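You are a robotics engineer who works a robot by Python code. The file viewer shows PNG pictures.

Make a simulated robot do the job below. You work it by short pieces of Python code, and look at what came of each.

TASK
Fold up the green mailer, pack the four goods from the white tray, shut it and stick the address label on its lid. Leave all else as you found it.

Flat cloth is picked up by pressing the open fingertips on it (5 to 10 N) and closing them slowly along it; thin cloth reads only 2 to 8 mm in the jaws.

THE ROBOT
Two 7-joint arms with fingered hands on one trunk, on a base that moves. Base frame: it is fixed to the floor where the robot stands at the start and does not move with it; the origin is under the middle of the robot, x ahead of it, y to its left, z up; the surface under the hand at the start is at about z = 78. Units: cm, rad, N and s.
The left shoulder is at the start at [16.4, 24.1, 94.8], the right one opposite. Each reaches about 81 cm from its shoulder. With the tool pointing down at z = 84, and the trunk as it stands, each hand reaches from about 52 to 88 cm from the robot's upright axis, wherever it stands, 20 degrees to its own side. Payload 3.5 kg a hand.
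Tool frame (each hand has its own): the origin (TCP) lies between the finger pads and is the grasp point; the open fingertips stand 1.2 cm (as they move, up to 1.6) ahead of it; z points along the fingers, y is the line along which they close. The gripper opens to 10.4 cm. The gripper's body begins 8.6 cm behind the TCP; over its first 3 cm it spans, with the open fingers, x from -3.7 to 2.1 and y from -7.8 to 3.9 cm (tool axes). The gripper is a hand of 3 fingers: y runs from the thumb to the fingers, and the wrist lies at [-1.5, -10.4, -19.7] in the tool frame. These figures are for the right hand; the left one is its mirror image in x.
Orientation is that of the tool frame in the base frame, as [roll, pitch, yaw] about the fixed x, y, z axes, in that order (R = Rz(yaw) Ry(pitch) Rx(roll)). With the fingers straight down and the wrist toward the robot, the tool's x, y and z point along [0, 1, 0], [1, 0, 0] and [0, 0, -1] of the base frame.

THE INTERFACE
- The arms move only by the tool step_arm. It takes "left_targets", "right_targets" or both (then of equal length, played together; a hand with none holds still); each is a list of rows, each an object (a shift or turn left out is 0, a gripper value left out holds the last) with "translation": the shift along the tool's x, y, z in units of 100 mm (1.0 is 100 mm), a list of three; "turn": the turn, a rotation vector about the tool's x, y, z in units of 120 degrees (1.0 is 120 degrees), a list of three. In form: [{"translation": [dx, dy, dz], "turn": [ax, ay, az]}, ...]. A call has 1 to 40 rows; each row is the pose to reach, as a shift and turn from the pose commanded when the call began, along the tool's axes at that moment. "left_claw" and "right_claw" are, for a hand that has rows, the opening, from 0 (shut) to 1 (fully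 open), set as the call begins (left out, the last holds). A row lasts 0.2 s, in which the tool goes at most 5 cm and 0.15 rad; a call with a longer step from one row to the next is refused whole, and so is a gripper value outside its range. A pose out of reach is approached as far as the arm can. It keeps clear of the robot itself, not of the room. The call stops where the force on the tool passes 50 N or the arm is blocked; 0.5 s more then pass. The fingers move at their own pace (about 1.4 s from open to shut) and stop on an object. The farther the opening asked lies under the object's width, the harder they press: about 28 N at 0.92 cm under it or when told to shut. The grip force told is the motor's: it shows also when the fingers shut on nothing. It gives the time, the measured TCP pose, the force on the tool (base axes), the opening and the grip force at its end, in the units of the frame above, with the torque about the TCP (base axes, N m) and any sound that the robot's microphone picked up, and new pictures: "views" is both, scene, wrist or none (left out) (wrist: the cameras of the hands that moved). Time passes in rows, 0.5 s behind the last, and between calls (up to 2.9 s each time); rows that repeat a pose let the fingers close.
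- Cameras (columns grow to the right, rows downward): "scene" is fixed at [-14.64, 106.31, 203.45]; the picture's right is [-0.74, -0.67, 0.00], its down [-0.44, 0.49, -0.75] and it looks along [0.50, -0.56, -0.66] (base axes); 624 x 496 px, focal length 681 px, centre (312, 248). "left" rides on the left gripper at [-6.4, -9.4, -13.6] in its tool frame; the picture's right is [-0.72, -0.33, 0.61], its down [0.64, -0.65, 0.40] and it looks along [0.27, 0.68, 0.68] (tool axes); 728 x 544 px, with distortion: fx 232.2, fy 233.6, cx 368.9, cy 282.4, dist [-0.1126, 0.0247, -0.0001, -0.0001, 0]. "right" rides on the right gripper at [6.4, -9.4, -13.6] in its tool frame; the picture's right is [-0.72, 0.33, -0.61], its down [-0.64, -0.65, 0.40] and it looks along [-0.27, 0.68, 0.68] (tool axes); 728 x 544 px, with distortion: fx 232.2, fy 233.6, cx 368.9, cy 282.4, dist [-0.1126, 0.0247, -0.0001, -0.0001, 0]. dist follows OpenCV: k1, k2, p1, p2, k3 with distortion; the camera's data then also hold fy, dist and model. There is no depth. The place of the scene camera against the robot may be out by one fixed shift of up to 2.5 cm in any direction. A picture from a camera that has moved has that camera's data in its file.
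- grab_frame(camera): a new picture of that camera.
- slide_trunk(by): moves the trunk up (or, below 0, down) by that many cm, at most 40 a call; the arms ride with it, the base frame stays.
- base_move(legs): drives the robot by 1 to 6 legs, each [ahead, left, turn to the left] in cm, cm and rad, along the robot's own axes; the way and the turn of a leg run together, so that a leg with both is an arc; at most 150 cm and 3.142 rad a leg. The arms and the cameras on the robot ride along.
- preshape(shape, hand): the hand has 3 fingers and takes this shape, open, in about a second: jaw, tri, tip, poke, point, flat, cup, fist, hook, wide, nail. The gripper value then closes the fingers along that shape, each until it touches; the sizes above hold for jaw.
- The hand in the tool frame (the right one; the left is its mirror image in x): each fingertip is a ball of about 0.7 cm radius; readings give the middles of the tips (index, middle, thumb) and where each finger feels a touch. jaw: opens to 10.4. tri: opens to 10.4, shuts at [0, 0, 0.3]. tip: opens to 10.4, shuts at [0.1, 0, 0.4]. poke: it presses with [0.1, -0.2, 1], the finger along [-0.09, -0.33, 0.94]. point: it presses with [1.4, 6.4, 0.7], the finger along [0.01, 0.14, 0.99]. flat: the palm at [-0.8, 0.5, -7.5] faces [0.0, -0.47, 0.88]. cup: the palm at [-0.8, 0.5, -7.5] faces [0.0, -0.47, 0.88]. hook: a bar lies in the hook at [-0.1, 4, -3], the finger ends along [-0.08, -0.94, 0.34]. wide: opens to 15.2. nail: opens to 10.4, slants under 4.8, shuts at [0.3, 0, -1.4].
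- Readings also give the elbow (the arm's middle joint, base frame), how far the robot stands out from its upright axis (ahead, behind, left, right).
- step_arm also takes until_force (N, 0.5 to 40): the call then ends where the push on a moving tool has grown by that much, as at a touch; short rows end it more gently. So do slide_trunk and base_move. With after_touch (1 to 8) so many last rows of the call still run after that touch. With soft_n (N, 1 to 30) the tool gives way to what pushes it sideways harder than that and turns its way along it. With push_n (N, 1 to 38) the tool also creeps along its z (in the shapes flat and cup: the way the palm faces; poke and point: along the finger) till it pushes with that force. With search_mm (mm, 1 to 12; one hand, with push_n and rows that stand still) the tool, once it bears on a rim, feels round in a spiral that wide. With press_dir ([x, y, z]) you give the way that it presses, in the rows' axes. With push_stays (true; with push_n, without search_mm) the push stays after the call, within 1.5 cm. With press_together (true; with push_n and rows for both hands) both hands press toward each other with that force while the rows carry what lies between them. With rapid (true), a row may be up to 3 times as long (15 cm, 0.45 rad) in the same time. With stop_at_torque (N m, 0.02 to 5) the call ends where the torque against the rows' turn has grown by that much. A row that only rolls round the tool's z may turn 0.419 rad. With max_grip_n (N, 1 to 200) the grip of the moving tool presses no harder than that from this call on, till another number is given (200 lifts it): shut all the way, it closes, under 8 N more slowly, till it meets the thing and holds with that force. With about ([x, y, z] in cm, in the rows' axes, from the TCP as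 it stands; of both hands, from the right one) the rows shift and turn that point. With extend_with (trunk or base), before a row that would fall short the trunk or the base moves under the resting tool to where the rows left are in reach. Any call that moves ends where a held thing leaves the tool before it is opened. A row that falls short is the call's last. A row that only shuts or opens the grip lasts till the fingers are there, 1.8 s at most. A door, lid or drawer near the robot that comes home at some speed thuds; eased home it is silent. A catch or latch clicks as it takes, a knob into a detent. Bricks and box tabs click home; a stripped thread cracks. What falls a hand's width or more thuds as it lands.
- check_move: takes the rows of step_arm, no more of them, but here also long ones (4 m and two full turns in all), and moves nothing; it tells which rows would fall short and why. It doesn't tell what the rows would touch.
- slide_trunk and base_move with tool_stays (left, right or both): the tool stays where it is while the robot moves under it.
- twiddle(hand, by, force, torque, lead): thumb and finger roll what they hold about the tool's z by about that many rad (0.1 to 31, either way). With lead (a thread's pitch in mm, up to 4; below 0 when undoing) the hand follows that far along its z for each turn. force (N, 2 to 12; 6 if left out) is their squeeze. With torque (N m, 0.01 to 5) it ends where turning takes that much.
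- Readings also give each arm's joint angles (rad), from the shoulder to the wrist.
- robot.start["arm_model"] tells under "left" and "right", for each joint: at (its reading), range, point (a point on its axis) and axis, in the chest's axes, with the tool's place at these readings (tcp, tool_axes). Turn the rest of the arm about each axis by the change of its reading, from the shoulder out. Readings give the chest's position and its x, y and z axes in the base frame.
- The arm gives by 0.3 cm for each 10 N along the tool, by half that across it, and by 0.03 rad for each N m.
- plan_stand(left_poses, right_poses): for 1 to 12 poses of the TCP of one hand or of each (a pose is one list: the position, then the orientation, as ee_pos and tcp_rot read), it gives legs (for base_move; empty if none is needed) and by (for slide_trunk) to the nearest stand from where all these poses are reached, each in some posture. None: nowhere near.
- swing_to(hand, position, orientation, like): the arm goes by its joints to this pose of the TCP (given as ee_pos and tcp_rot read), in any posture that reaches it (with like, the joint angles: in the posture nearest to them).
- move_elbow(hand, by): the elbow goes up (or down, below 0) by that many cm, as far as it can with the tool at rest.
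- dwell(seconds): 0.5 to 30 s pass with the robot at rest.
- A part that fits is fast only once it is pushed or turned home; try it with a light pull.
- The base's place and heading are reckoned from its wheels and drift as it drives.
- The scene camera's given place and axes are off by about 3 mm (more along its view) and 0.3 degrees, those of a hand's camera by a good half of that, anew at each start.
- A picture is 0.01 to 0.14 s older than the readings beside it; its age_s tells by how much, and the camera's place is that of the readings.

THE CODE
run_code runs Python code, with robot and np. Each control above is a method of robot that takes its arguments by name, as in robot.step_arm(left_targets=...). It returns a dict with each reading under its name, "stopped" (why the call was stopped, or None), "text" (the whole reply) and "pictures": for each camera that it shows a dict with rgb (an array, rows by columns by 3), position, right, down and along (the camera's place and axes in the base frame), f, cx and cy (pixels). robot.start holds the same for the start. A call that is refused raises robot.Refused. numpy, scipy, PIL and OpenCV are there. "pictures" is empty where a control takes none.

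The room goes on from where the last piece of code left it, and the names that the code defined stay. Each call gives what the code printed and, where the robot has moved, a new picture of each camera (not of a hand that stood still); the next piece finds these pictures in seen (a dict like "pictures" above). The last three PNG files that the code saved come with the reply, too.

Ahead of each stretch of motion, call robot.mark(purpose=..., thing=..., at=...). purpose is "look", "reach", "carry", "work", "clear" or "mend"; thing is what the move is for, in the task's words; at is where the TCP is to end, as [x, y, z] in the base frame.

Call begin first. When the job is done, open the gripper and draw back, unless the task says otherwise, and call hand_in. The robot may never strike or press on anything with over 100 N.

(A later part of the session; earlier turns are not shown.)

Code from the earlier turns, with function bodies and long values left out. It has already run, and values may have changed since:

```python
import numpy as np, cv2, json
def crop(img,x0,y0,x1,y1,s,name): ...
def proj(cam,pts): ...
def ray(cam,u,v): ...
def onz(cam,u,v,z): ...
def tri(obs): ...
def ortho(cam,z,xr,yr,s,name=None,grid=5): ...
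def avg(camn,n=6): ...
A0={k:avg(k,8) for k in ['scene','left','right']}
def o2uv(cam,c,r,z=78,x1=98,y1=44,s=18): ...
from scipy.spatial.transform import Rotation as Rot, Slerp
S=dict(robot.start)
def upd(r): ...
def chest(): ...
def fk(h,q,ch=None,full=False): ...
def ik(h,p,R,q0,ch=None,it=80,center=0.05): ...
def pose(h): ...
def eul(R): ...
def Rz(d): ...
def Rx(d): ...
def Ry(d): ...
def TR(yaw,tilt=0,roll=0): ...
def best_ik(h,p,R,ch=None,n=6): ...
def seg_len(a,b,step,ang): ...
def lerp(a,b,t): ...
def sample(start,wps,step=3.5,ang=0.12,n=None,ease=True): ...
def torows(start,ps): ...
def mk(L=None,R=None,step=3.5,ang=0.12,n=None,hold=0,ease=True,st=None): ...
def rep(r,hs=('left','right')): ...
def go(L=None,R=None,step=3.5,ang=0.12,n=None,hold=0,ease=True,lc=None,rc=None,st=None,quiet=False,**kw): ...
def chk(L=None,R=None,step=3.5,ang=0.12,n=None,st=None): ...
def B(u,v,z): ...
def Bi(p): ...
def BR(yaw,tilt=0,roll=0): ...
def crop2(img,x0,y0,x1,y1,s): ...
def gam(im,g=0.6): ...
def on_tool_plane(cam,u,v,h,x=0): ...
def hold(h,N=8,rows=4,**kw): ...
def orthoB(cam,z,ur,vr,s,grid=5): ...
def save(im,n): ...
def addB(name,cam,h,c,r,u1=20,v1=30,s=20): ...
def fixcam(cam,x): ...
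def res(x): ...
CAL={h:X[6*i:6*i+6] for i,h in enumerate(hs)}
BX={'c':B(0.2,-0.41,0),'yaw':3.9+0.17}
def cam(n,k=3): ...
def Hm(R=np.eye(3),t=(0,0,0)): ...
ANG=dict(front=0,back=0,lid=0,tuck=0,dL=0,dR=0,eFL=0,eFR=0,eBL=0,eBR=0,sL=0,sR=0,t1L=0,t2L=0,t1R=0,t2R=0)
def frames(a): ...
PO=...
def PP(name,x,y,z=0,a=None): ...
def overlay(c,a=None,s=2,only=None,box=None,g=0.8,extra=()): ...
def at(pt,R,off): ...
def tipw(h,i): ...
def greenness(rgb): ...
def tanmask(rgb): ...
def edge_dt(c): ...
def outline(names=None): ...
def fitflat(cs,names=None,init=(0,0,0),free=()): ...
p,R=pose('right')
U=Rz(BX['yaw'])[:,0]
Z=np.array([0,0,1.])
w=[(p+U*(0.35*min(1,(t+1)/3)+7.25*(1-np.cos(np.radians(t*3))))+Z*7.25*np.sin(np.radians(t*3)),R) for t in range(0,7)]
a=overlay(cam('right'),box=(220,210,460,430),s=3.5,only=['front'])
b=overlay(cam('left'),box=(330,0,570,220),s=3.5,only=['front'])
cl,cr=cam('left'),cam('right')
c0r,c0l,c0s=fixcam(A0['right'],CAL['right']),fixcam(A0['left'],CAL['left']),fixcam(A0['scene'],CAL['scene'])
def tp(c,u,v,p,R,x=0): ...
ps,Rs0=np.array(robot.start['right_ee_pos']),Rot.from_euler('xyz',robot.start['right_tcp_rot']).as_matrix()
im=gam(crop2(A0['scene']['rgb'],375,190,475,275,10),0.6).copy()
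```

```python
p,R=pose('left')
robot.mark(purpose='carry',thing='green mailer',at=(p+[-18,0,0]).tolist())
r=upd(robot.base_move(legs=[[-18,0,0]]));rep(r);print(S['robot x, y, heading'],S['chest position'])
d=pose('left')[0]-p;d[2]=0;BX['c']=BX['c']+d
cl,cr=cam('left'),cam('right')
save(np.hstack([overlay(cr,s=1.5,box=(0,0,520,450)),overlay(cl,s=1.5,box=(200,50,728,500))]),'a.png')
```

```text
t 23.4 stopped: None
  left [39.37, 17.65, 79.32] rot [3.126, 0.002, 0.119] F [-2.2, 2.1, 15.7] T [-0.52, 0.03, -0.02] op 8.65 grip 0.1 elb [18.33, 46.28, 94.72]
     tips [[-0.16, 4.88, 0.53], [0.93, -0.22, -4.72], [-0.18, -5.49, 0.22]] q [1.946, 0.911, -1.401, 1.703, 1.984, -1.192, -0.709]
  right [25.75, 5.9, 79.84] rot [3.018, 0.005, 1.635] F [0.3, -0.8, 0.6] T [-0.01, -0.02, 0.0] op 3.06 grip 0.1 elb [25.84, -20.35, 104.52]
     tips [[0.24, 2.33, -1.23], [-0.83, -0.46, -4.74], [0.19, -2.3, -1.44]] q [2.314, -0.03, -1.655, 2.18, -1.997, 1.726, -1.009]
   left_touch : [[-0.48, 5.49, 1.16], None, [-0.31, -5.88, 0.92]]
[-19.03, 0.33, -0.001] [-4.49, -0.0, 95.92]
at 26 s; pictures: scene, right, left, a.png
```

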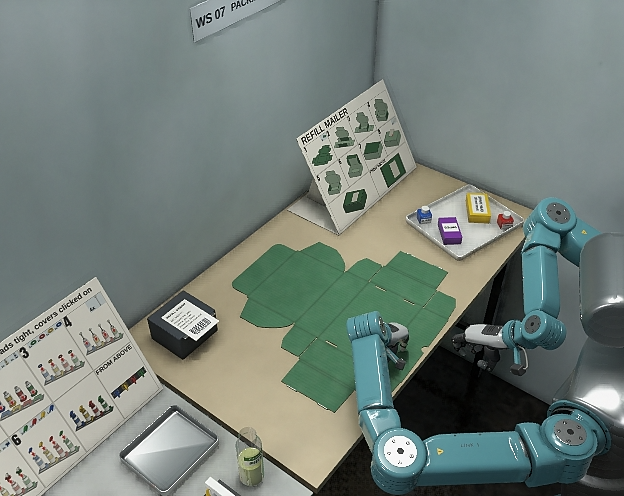

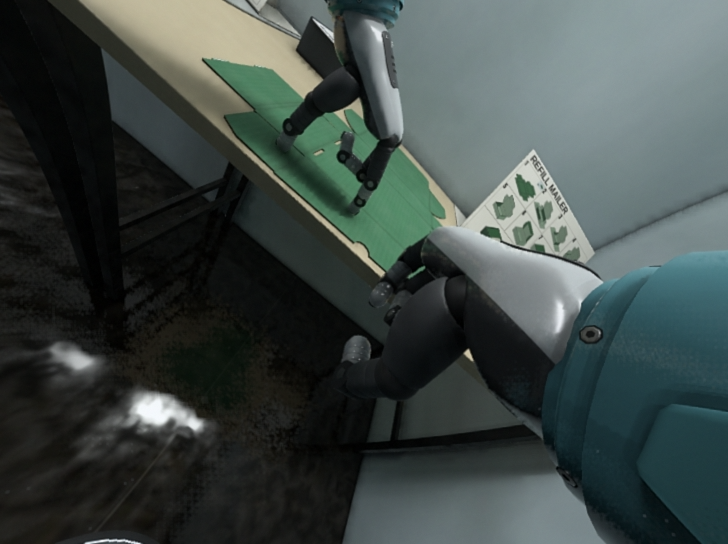

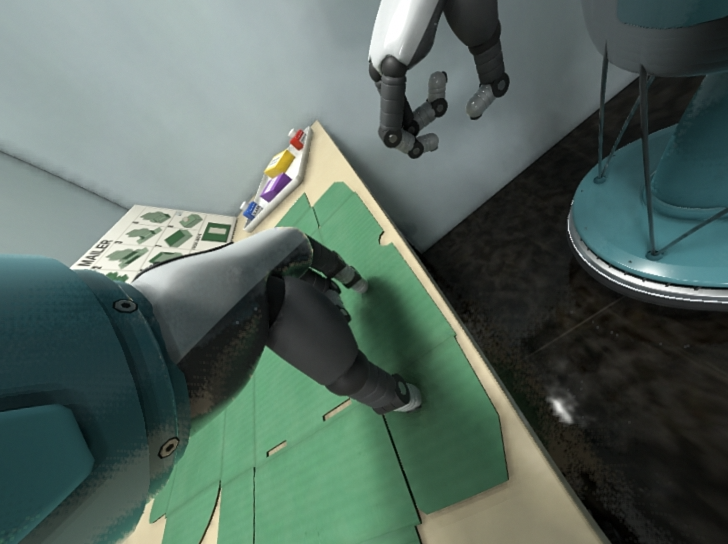

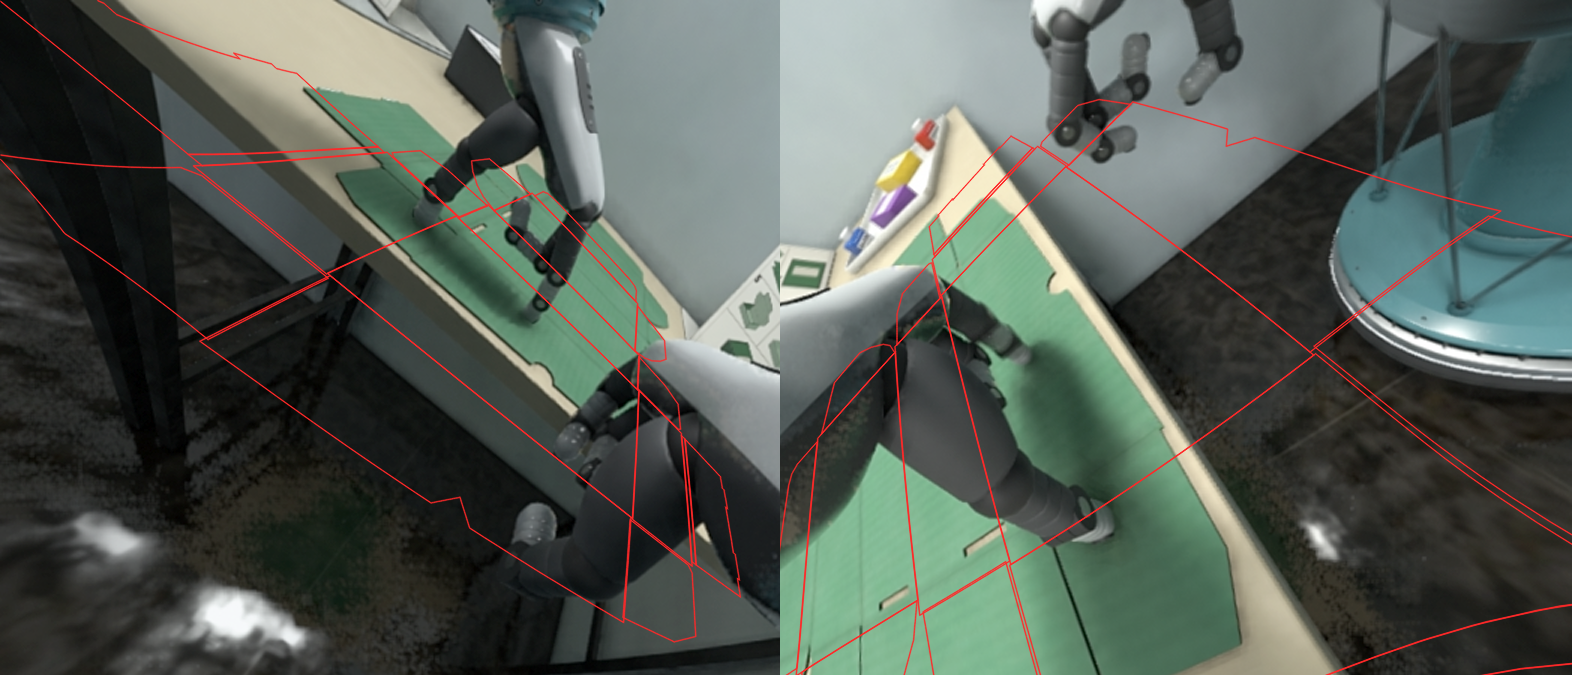

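```python
BX['c']=np.array([50.3,10.4,78.35]);BX['yaw']=5
cs=cam('scene')
fitflat([cl,cr,cs])
save(np.hstack([overlay(cr,s=1.5,box=(100,0,520,350)),overlay(cl,s=1.5,box=(150,150,600,500))]),'a.png')
save(overlay(cs,s=3,box=(140,170,540,440)),'b.png')
```

```text
box {'c': array([50.87, 10.51, 78.35]), 'yaw': np.float64(6.478707215939679)} d [0.57 0.11 1.48] inliers 487 of 744
at 28 s; pictures: a.png, b.png
```

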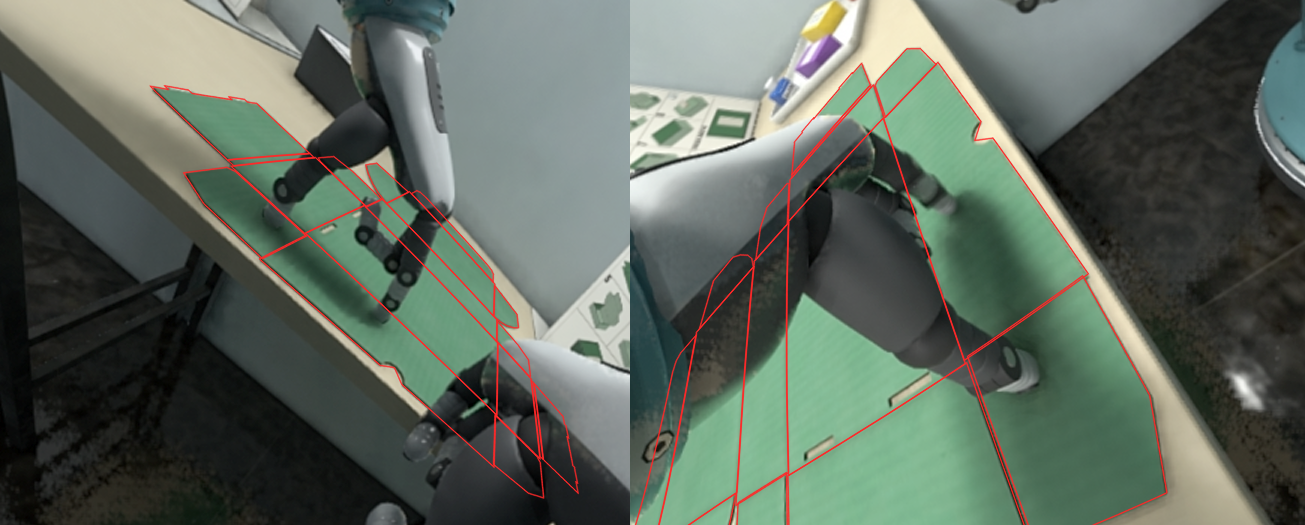

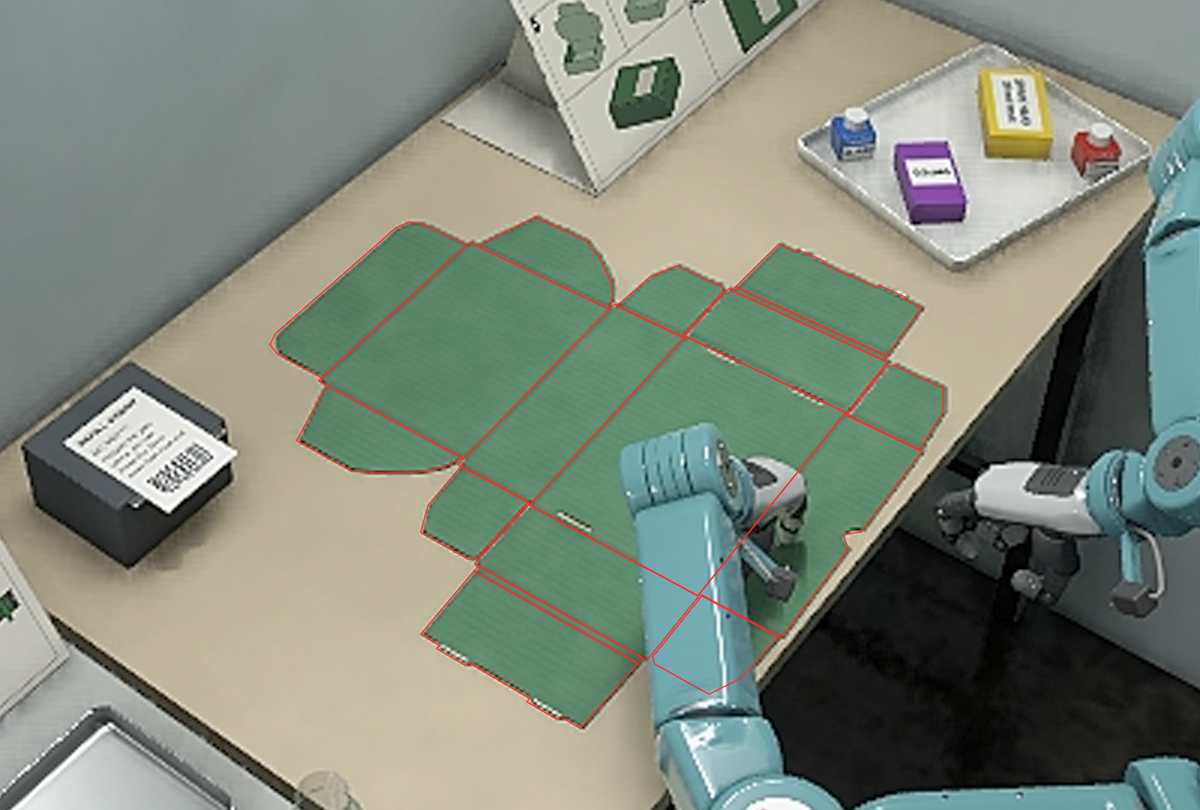

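```python
CS_goods=cam('scene',10)
robot.mark(purpose='mend',thing='green mailer',at=B(1.5,8,-0.5).tolist())
p,R=pose('left')
w=[(p+[1,0,2],R),(B(1.5,8,2.2),BR(-90))]
chk(L=w+[(B(1.5,8,-0.7),BR(-90))])
r=go(L=w,step=3,quiet=True)
r=upd(robot.preshape(shape='wide',hand='left'));print(r['left_fingertips'])
r=go(L=[(B(1.5,8,-1.8),BR(-90))],step=0.6,ease=False,until_force=3)
```

```text
every row is in reach
left fingertips at the last pose, as now bent (base frame): [[52.2, 12.9, 77.2], [52.4, 18.9, 82.2], [50.8, 24.0, 77.3]]
[[-0.58, 8.17, -1.41], [1.12, 7.73, -1.0], [-0.02, -8.36, -1.42]]
t 37.9 stopped: stopped in row 7 (left hand): the force on the tool changed by as much as was asked; the commanded pose now lies on the row's line, as far along as the tool got
  left [51.48, 18.7, 77.65] rot [3.135, 0.001, 0.114] F [-0.7, -0.5, 0.7] T [-0.07, -0.03, 0.02] op 15.23 grip 0.1 elb [25.04, 37.03, 94.31]
     tips [[-0.6, 8.32, -1.4], [1.05, 8.24, -1.26], [0.03, -8.48, -1.6]] q [1.93, 0.531, -1.361, 0.918, 2.0, -1.379, -1.103]
   left_touch : [None, [0.9, 8.73, -0.6], None]
   left joints allow a turn about the tool's z of : [0.349, -3.316]
   stopped in row 7 (left hand) : the force on the tool changed by as much as was asked; the commanded pose now lies on the row's line, as far along as the tool got
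at 38 s; pictures: scene, left
```

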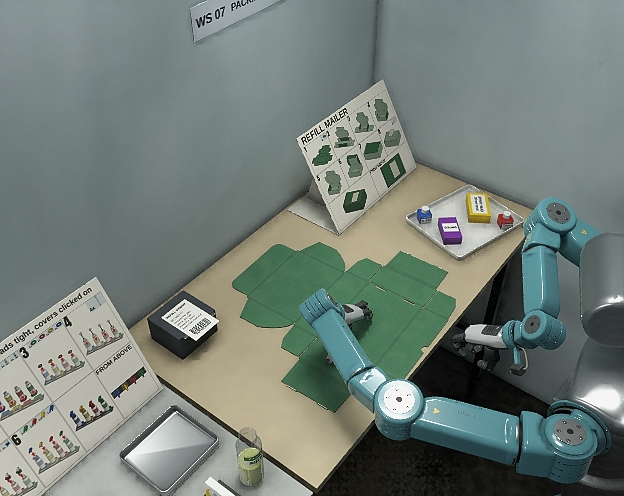

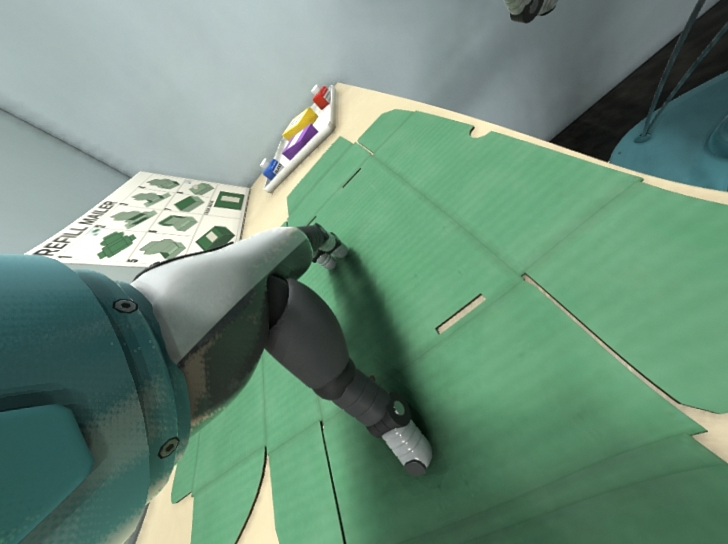

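```python
p,R=pose('left')
robot.mark(purpose='carry',thing='green mailer',at=(p+[-12,0,0]).tolist())
R2=R@Rx(-1.5)
r=go(L=[(p,R2)],n=3,ease=False,push_n=8,push_stays=True)
p,R=pose('left')
r=go(L=[(p+[-4,-0.3,0],R)],step=0.8,push_n=8,push_stays=True)
cl,cr,cs=cam('left',2),cam('right',2),cam('scene',2)
BX['c']=BX['c']+[-3.5,0,0]
fitflat([cl,cs])
save(np.hstack([overlay(cr,s=1.5,box=(100,0,520,350)),overlay(cl,s=1.5,box=(150,50,728,400))]),'a.png')
```

```text
t 38.6 stopped: None
  left [51.5, 18.56, 77.43] rot [3.117, -0.003, 0.115] F [0.3, -0.2, 7.4] T [0.44, -0.02, 0.03] op 15.23 grip 0.1 elb [24.97, 36.67, 94.43]
     tips [[-0.6, 8.32, -1.4], [1.07, 8.27, -1.4], [0.03, -8.48, -1.6]] q [1.918, 0.536, -1.351, 0.92, 2.005, -1.368, -1.112]
   left_still pressing with : 8
   left_touch : [None, [0.74, 8.72, -0.7], [0.07, -8.39, -1.07]]
   left joints allow a turn about the tool's z of : [0.349, -3.316]
t 40.5 stopped: None
  left [47.7, 18.28, 77.49] rot [3.121, -0.007, 0.112] F [2.8, 0.6, 7.6] T [0.25, 0.02, -0.15] op 15.23 grip 0.1 elb [22.66, 40.84, 93.36]
     tips [[-0.6, 8.32, -1.4], [1.05, 8.32, -1.26], [-0.15, -8.41, -1.58]] q [1.888, 0.684, -1.339, 1.236, 1.976, -1.3, -0.96]
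   left_still pressing with : 8
   left_touch : [None, [0.81, 8.7, -0.56], [-0.12, -8.43, -1.03]]
   left joints allow a turn about the tool's z of : [0.873, -3.665]
box {'c': array([49.26, 10.22, 78.35]), 'yaw': np.float64(10.323053662169338)} d [ 1.9  -0.29  3.84] inliers 279 of 496
at 41 s; pictures: scene, left, a.png
```

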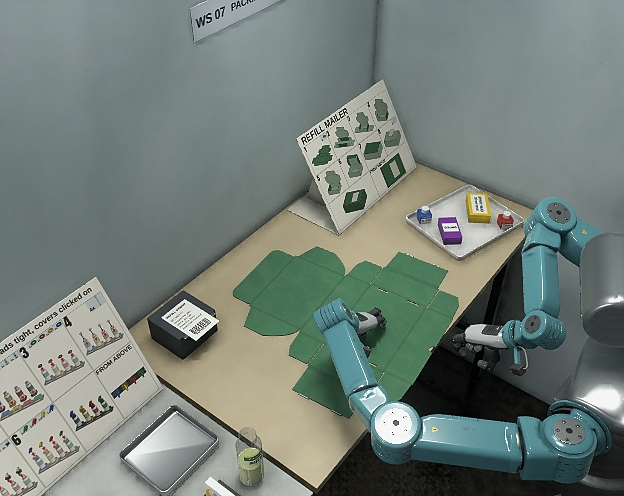

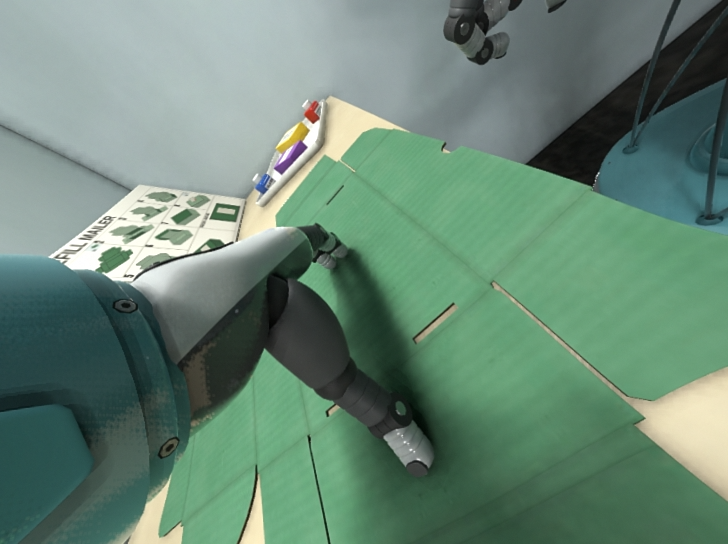

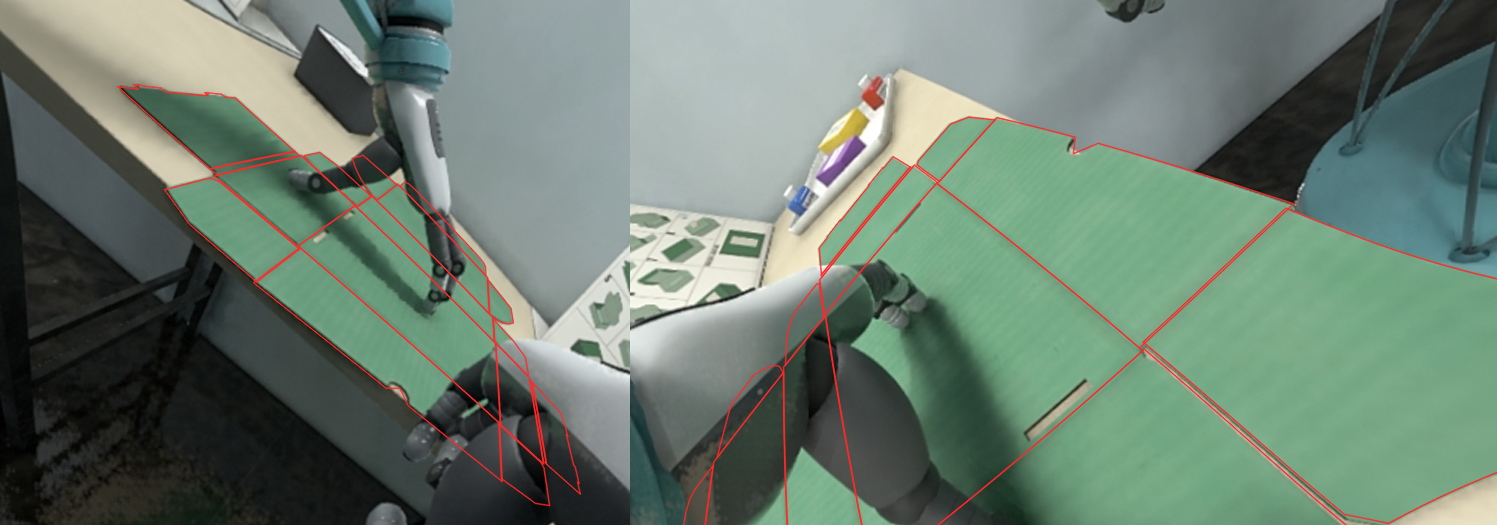

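```python
TW=np.array([0,-8.45,-1.58])
p,R=pose('left');Rs=BR(-90,7)
robot.mark(purpose='reach',thing='green mailer',at=at(B(2,-1.2,0.55),Rs,TW)[0].tolist())
w=[(p+[0,-1,1.8],R),at(B(2,0,2.2),Rs,TW),at(B(2,-1.2,1.2),Rs,TW)]
Re=Rz(-6)@Rs
chk(L=w+[at(B(2,-1.2,0.3),Rs,TW),at(B(2,-1.2,0.3)+[-11,-0.5,0],Re,TW)])
r=go(L=w,step=4,quiet=True)
r=go(L=[at(B(2,-1.2,-0.3),Rs,TW)],step=0.4,ease=False,until_force=3)
t0=tipw('left',2);p,R=pose('left');off=R.T@(t0-p)
e=at(t0+[-11.2,-0.4,0],Rz(-6)@R,off)
robot.mark(purpose='carry',thing='green mailer',at=e[0].tolist())
r=go(L=[(p,R),e],step=1.0,push_n=6,press_dir=(R.T@[0,0,-1.]).tolist(),push_stays=True)
cl,cr,cs=cam('left',2),cam('right',2),cam('scene',2)
BX['c']=BX['c']+[-10.5,0,0];BX['yaw']-=4
fitflat([cl,cs])
save(np.hstack([overlay(cr,s=1.5,box=(0,0,520,450)),overlay(cl,s=1.5,box=(150,50,728,500))]),'a.png')
```

```text
every row is in reach
left fingertips at the last pose, as now bent (base frame): [[40.9, -7.7, 80.2], [42.6, -7.6, 80.1], [40.1, 8.9, 78.3]]
t 43.2 stopped: stopped in row 3 (left hand): the force on the tool changed by as much as was asked; the commanded pose now lies on the row's line, as far along as the tool got
  left [52.69, 0.85, 78.47] rot [3.024, 0.006, 0.182] F [1.1, -0.1, 0.7] T [0.06, 0.01, 0.02] op 15.19 grip 0.1 elb [27.76, 26.83, 93.7]
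     tips [[-0.6, 8.32, -1.4], [1.05, 8.32, -1.26], [0.01, -8.34, -1.43]] q [1.908, 0.194, -1.306, 0.812, 1.911, -1.175, -0.869]
   left_touch : [None, None, [-0.04, -8.56, -0.74]]
   left joints allow a turn about the tool's z of : [0.175, -2.443]
   stopped in row 3 (left hand) : the force on the tool changed by as much as was asked; the commanded pose now lies on the row's line, as far along as the tool got
t 46.5 stopped: None
  left [40.71, 0.53, 78.28] rot [3.028, -0.005, 0.07] F [3.2, -0.2, 7.7] T [0.65, 0.04, -0.26] op 15.19 grip 0.1 elb [25.42, 35.6, 92.01]
     tips [[-0.6, 8.32, -1.4], [1.05, 8.32, -1.26], [0.01, -8.34, -1.43]] q [1.84, 0.487, -1.319, 1.566, 1.782, -1.068, -0.504]
   left_still pressing with : 6
   left_touch : [None, None, [0.0, -8.45, -1.05]]
   left joints allow a turn about the tool's z of : [1.571, -3.665]
box {'c': array([42.68,  9.96, 78.35]), 'yaw': np.float64(8.795884369882373)} d [ 3.92 -0.26  2.47] inliers 210 of 496
at 46 s; pictures: scene, left, a.png
```

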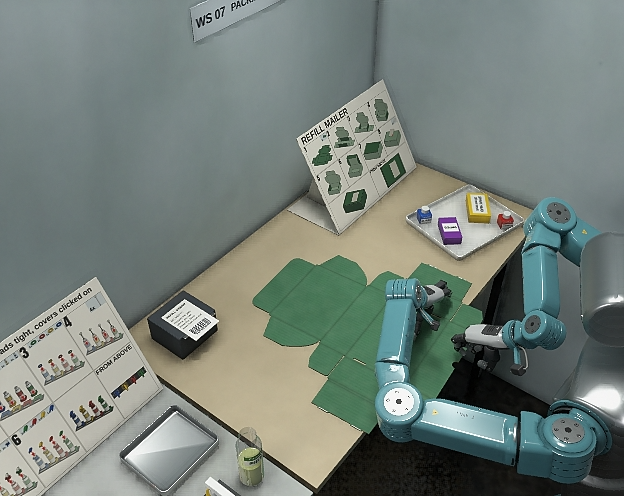

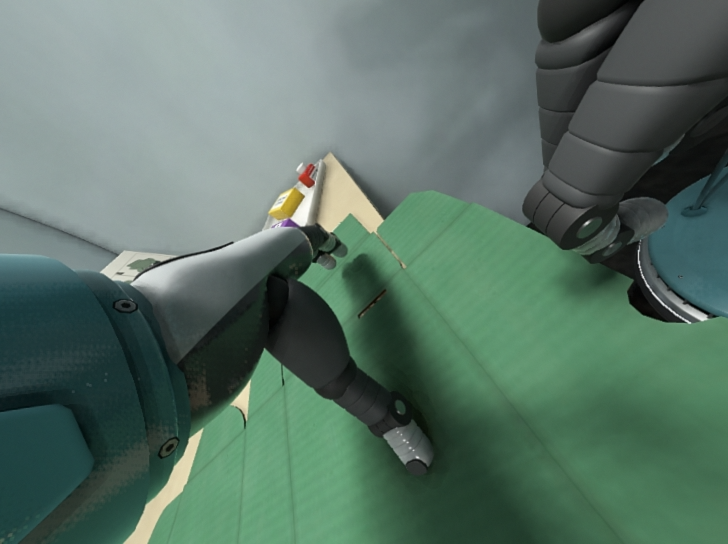

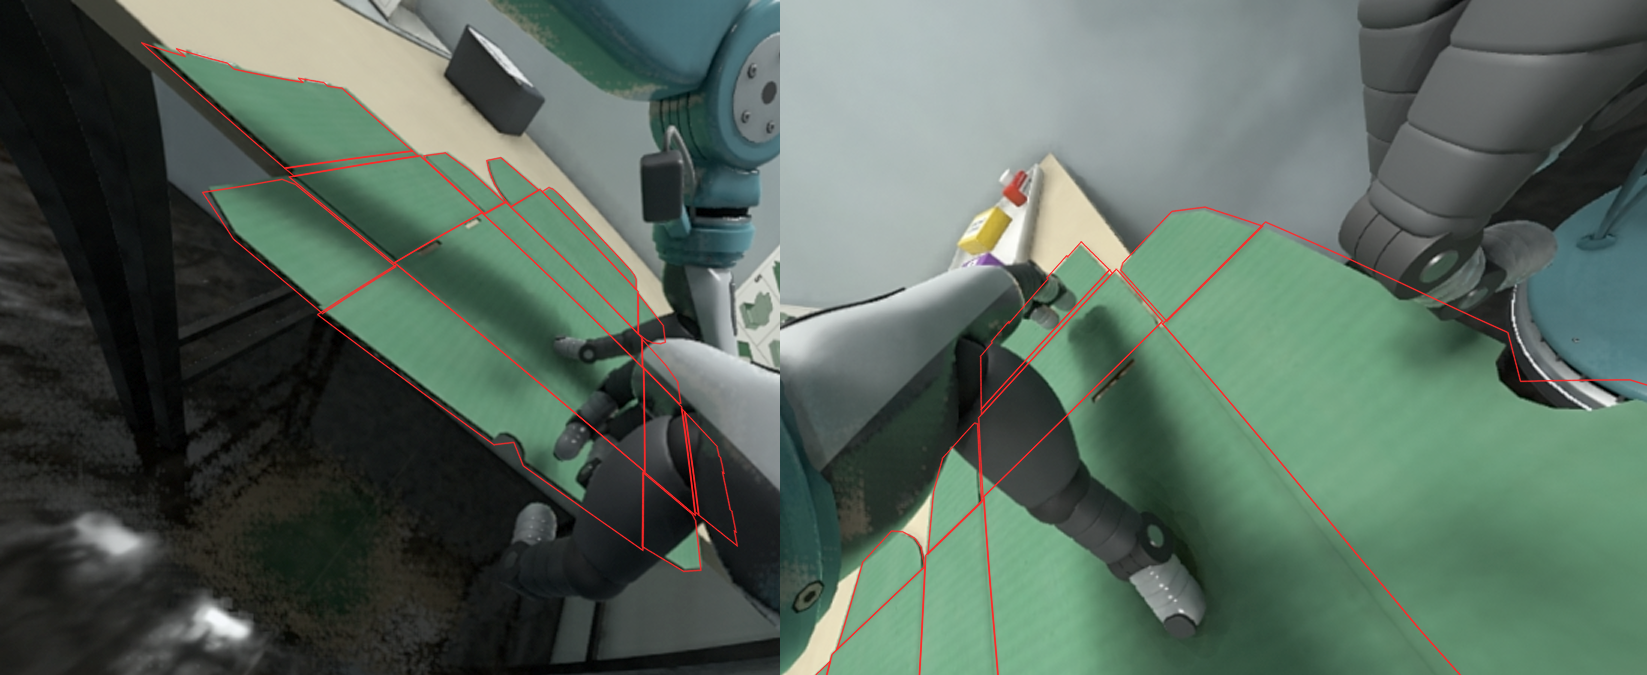

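```python
fitflat([cr,cs,cl])
p,R=pose('left')
robot.mark(purpose='reach',thing='green mailer',at=B(2.5,8.3,-0.7).tolist())
wl=[(p+[1.0,1.5,1.6],R),(B(2.5,7.5,1.0),BR(-90)),(B(2.5,8.3,0.2),BR(-90))]
r=go(L=wl,step=3.5,quiet=True)
r=go(L=[(B(2.5,8.3,-1.8),BR(-90))],step=0.5,ease=False,until_force=3,quiet=True)
r=hold('left',12,rows=3)
TH6=np.array([0.05,-3.75,-0.85]);Rs=BR(0,20)
def arc_front(th,r=6.0,v=-6.5,o=0.85):
    return PP('front',r,-v,-o,{'front':th})
w1=[at(B(-18.5,-6,0.5),Rs,TH6),at(B(-17.3,-6.5,-1.9),Rs,TH6),at(B(-14.3,-6.5,-1.9),Rs,TH6)]
w2=[at(arc_front(t),Rs,TH6) for t in range(0,131,10)]
print(Bi(tipw('right',2)),Bi(tipw('right',0)))
chk(R=w1+w2)
```

```text
box {'c': array([42.71,  9.93, 78.35]), 'yaw': np.float64(8.758138221982223)} d [ 0.02 -0.02 -0.04] inliers 324 of 744
t 50.5 stopped: None
  left [43.97, 18.39, 77.35] rot [3.126, -0.004, 0.163] F [-0.3, 2.2, 11.3] T [-0.31, -0.1, 0.15] op 15.2 grip 0.0 elb [20.14, 43.88, 92.32]
     tips [[-0.6, 8.32, -1.4], [1.16, 8.35, -1.35], [-0.01, -8.37, -1.62]] q [1.819, 0.808, -1.265, 1.492, 1.895, -1.258, -0.782]
   left_mean force : [0.17, 0.94, 8.15]
   left_still pressing with : 12
   left_touch : [None, [0.87, 8.77, -0.7], [-0.03, -8.31, -1.04]]
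   right_mean force : [0.19, -0.06, 0.02]
   left joints allow a turn about the tool's z of : [2.094, -3.84]
[-19.87  -0.97   2.56] [-15.26  -1.33   2.91]
every row is in reach
right fingertips at the last pose, as now bent (base frame): [[44.4, 3.8, 86.0], [41.0, 2.1, 88.2], [40.1, 3.1, 84.6]]
at 51 s; pictures: scene, left
```

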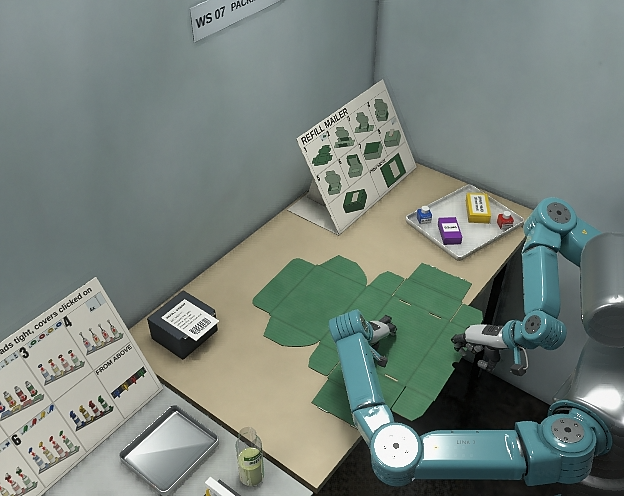

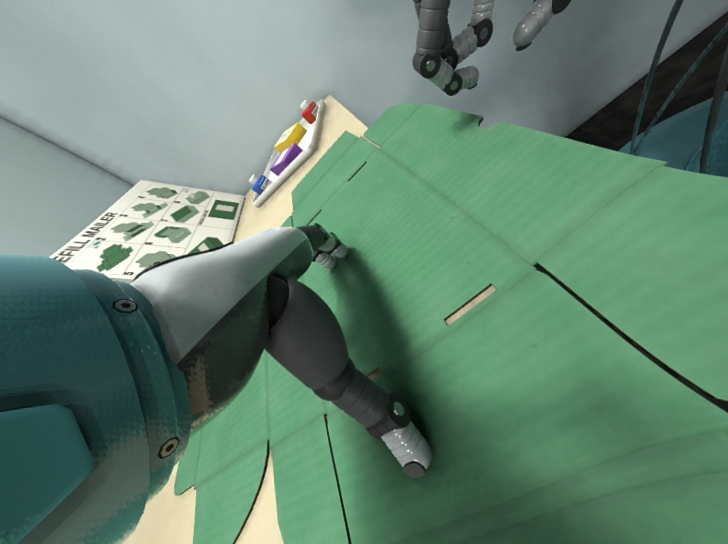

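```python
TH6=np.array([0.05,-3.98,-0.75]);Rs=BR(0,23)
w1=[at(B(-18.8,-5,0.8),Rs,TH6),at(B(-17.0,-6.5,-1.7),Rs,TH6),at(B(-14.2,-6.5,-1.7),Rs,TH6)]
w2=[at(arc_front(t),Rs,TH6) for t in range(0,116,5)]
r=robot.check_move(**mk(R=w1+w2,step=1.5));print(r['text'][:200])
if r['text'].startswith('every'):
    robot.mark(purpose='reach',thing='green mailer front wall',at=w1[-1][0].tolist())
    r=go(R=w1,step=2,rc=0.625)
    robot.mark(purpose='work',thing='green mailer front wall',at=w2[-1][0].tolist())
    r=go(R=w2,step=1.2,hold=2)
    cl,cr,cs=cam('left',2),cam('right',2),cam('scene',2)
    save(np.hstack([overlay(cr,{'front':115},s=1.5,box=(0,0,520,450)),overlay(cl,{'front':115},s=1.5,box=(200,0,728,450))]),'a.png')
```

```text
every row is in reach
right fingertips at the last pose, as now bent (base frame): [[43.1, 3.6, 87.1], [39.5, 1.9, 89.2], [38.8, 2.9, 85.5]]
t 52.3 stopped: None
  right [33.71, 1.77, 77.53] rot [2.741, 0.0, 1.725] F [-1.0, -0.5, 0.6] T [-0.04, -0.02, -0.01] op 6.46 grip 0.1 elb [26.07, -25.55, 104.31]
     tips [[-0.05, 3.91, -0.07], [-0.83, -0.46, -4.74], [-0.02, -4.06, -0.15]] q [2.327, 0.134, -1.969, 2.285, -2.478, 1.595, -0.99]
   left_still pressing with : 12
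   left_touch : [None, [0.92, 8.83, -0.71], [0.01, -8.43, -1.01]]
   right_touch : [None, None, [-0.26, -4.23, -2.28]]
   right joints allow a turn about the tool's z of : [5.411, -2.094]
t 55.6 stopped: None
  right [41.21, 3.17, 85.33] rot [2.741, 0.0, 1.726] F [-2.8, -3.1, 1.0] T [-0.05, 0.06, 0.07] op 6.45 grip 0.1 elb [25.01, -27.43, 107.5]
     tips [[-0.05, 3.91, -0.07], [-0.83, -0.46, -4.74], [0.04, -3.95, -0.34]] q [2.421, 0.215, -1.843, 2.016, -2.321, 1.375, -1.306]
   left_mean force : [1.74, 0.98, 10.7]
   left_still pressing with : 12
   left_touch : [None, [0.89, 8.61, -0.63], [0.06, -8.31, -0.88]]
   right_mean force : [-3.28, -2.85, 0.41]
   right_touch : [None, None, [0.11, -3.4, -0.04]]
   right joints allow a turn about the tool's z of : [4.887, -1.047]
at 56 s; pictures: scene, right, a.png
```

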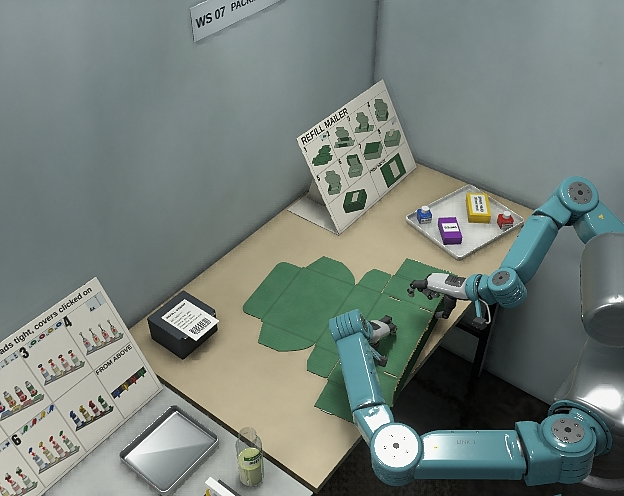

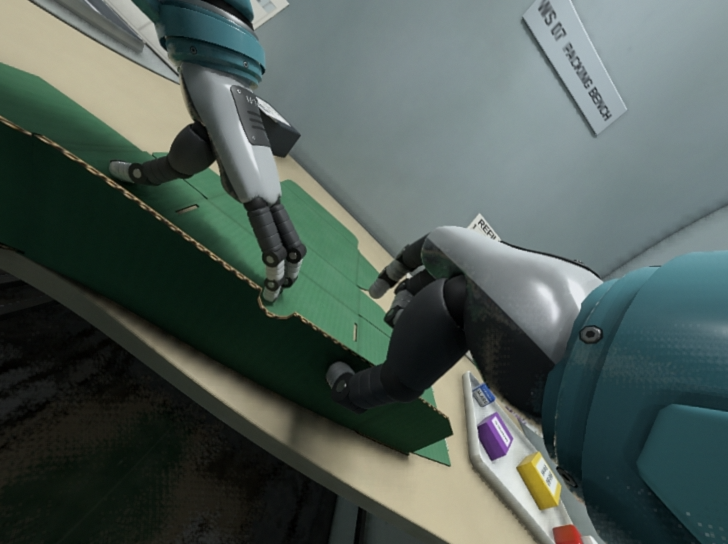

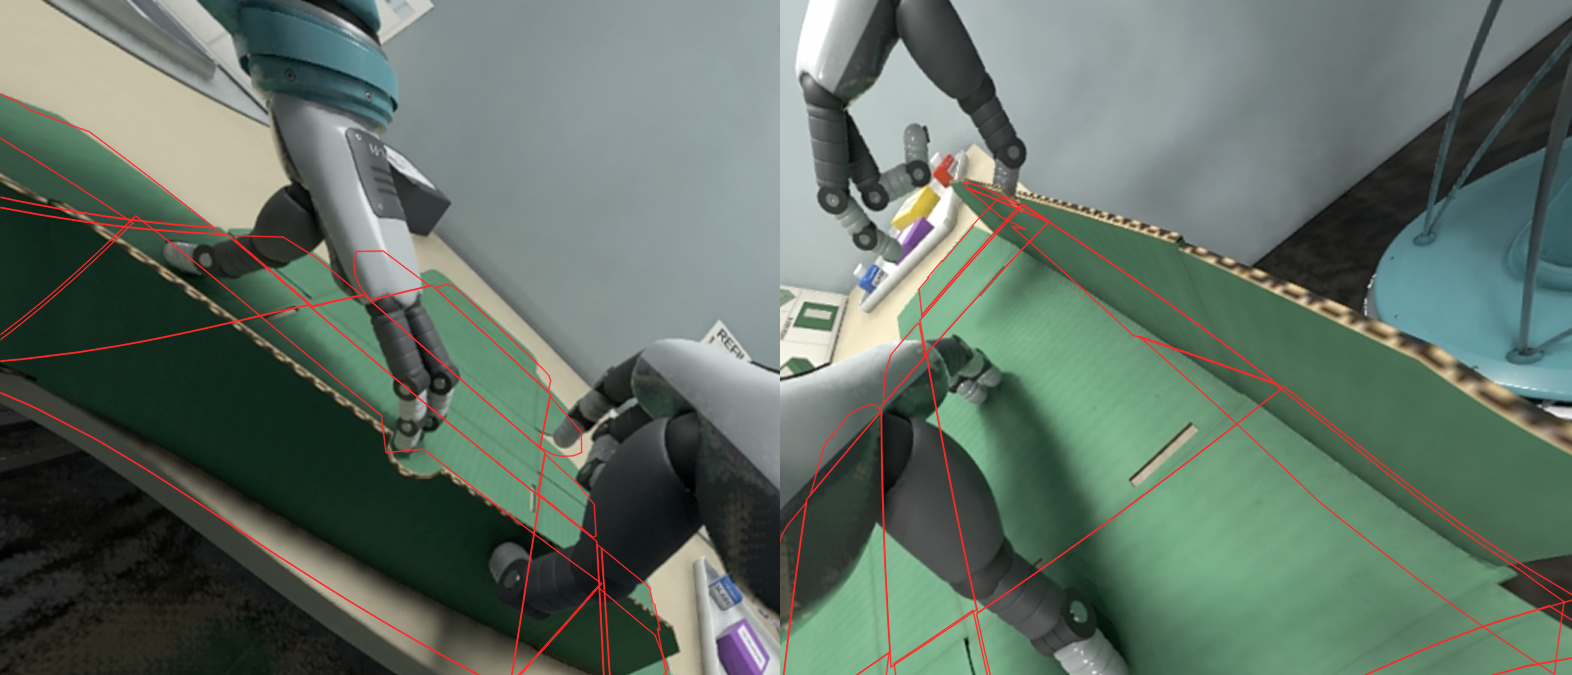

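```python
from scipy.optimize import minimize
def masks(c):
    f=cv2.GaussianBlur(c['rgb'],(3,3),0.6).astype(float);r,g,b=f[...,0],f[...,1],f[...,2]
    gr=(g>r*1.18+3)&(g>b*1.1+1)
    tan=(r>b+12)&(r>=g-4)&(r>90)
    return gr,tan
def render(c,f,names=None):
    H,W=c['rgb'].shape[:2];m=np.zeros((H,W),np.uint8)
    for n,po in PO.items():
        if names and n not in names: continue
        q=DENSE[n];Wd=q@f[n].T;Wd=Wd[:,:3];d=Wd-c['position'];cz=(d@c['along'])/np.linalg.norm(d,axis=1)
        ok=cz>0.15
        if ok.sum()<3: continue
        uv=np.clip(proj(c,Wd[ok]),-3000,3000);t=np.zeros_like(m);cv2.fillPoly(t,[np.int32(uv*16)],255,cv2.LINE_AA,4);m=np.maximum(m,t)
    return m
DENSE={}
for n,po in PO.items():
    po=np.array(po,float);po=np.vstack([po,po[:1]]);q=np.vstack([np.linspace(po[i],po[i+1],max(2,int(np.linalg.norm(po[i+1]-po[i])/1.2)),endpoint=False) for i in range(len(po)-1)])
    DENSE[n]=np.c_[q,np.zeros(len(q)),np.ones(len(q))]
def fitsil(cs,free=(),box=True,init=None,iters=3):
    Ws=[]
    for c in cs:
        gr,tan=masks(c);w=np.where(gr,-1.0,np.where(tan,1.0,0.12))
        Ws.append(w*(6 if c['f']>500 else 1))
    B0=dict(BX);ANG.update(init or {})
    def cost(x):
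        if box: BX['c']=B0['c']+[x[-3],x[-2],0];BX['yaw']=B0['yaw']+x[-1]*2
        f=frames({**ANG,**{k:ANG[k]+5*x[i] for i,k in enumerate(free)}})
        return sum((render(c,f)*w).sum()/255 for c,w in zip(cs,Ws))
    n=len(free)+(3 if box else 0);x=np.zeros(n);best=cost(x)
    for st in[1,0.5,0.25,0.1][:iters+1]:
        for rep_ in range(6):
            imp=False
            for i in range(n):
                for sg in(1,-1):
                    while True:
                        y=x.copy();y[i]+=sg*st;cy=cost(y)
                        if cy<best-1: x,best,imp=y,cy,True
                        else: break
            if not imp:break
    cost(x);ANG.update({k:ANG[k]+5*x[i] for i,k in enumerate(free)})
    print('box',BX['c'],round(BX['yaw'],1),{k:round(ANG[k],1) for k in free})
import time;t0=time.time()
fitsil([cl,cr,cs],free=('front',),init={'front':100});print(time.time()-t0)
def show(name='a.png',s=1.25,**k):
    save(np.hstack([overlay(cr,s=s,box=(0,0,620,544),**k),overlay(cl,s=s,box=(108,0,728,544),**k)]),name)
show()
```

```text
box [44.06 10.08 78.35] 14.3 {'front': np.float64(97.0)}
4.076408624649048
at 56 s; pictures: a.png
```

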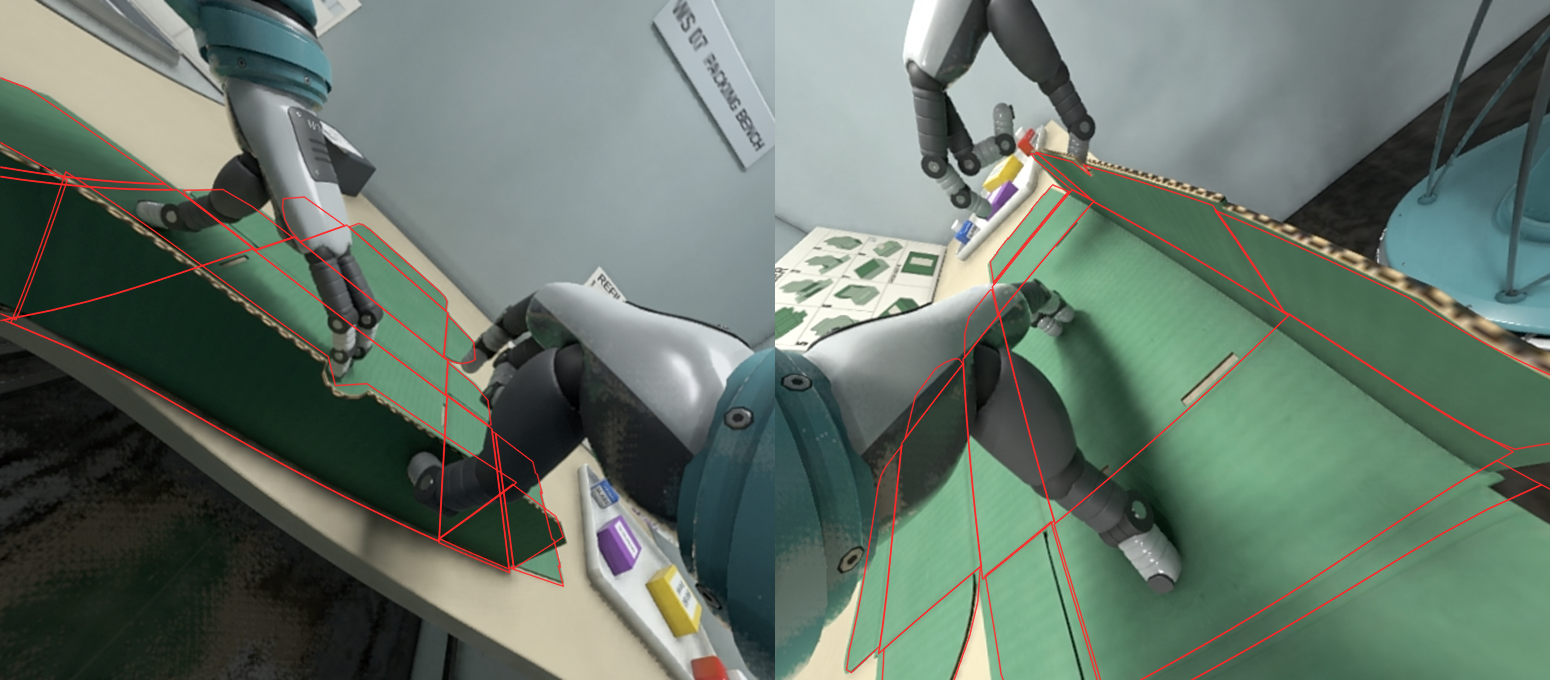

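```python
r=hold('left',24,rows=4)
p,R=pose('right');U=Rz(BX['yaw'])[:,0]
robot.mark(purpose='work',thing='green mailer front wall',at=(p-U*3.6+[0,0,-0.9]).tolist())
r=go(R=[(p-U*1.8+[0,0,-0.15],R),(p-U*3.6+[0,0,-0.9],R)],step=1.2)
cl,cr,cs=cam('left',2),cam('right',2),cam('scene',2)
fitsil([cl,cr,cs],free=('front',),init={'front':75});show()
```

```text
t 56.8 stopped: None
  left [43.82, 18.31, 77.55] rot [3.12, -0.014, 0.155] F [0.8, 2.3, 22.1] T [-0.08, -0.11, -0.12] op 15.2 grip 0.0 elb [20.18, 43.77, 92.04]
     tips [[-0.6, 8.32, -1.4], [1.12, 8.43, -1.4], [0.02, -8.44, -1.59]] q [1.812, 0.81, -1.258, 1.496, 1.894, -1.255, -0.791]
   left_mean force : [-0.1, 2.32, 20.22]
   left_still pressing with : 24
   left_touch : [None, [0.79, 8.79, -0.7], [0.0, -8.41, -1.18]]
   right_mean force : [-2.77, -2.11, 0.43]
   right_touch : [None, None, [0.07, -3.49, 0.02]]
   left joints allow a turn about the tool's z of : [2.094, -2.793]
t 59.0 stopped: None
  right [37.85, 2.45, 84.05] rot [2.738, 0.0, 1.723] F [-0.6, -0.2, -0.8] T [0.01, 0.0, -0.01] op 6.47 grip 0.1 elb [24.69, -27.86, 107.32]
     tips [[-0.05, 3.91, -0.07], [-0.83, -0.46, -4.74], [-0.1, -4.05, -0.34]] q [2.421, 0.216, -1.843, 2.147, -2.335, 1.464, -1.21]
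   left_still pressing with : 24
   left_touch : [None, [0.78, 8.79, -0.69], [0.03, -8.38, -1.1]]
   right_touch : [None, None, [-0.01, -3.37, -0.43]]
   right joints allow a turn about the tool's z of : [4.887, -1.222]
box [44.41 10.18 78.35] 13.8 {'front': np.float64(55.2)}
at 59 s; pictures: scene, right, a.png
```

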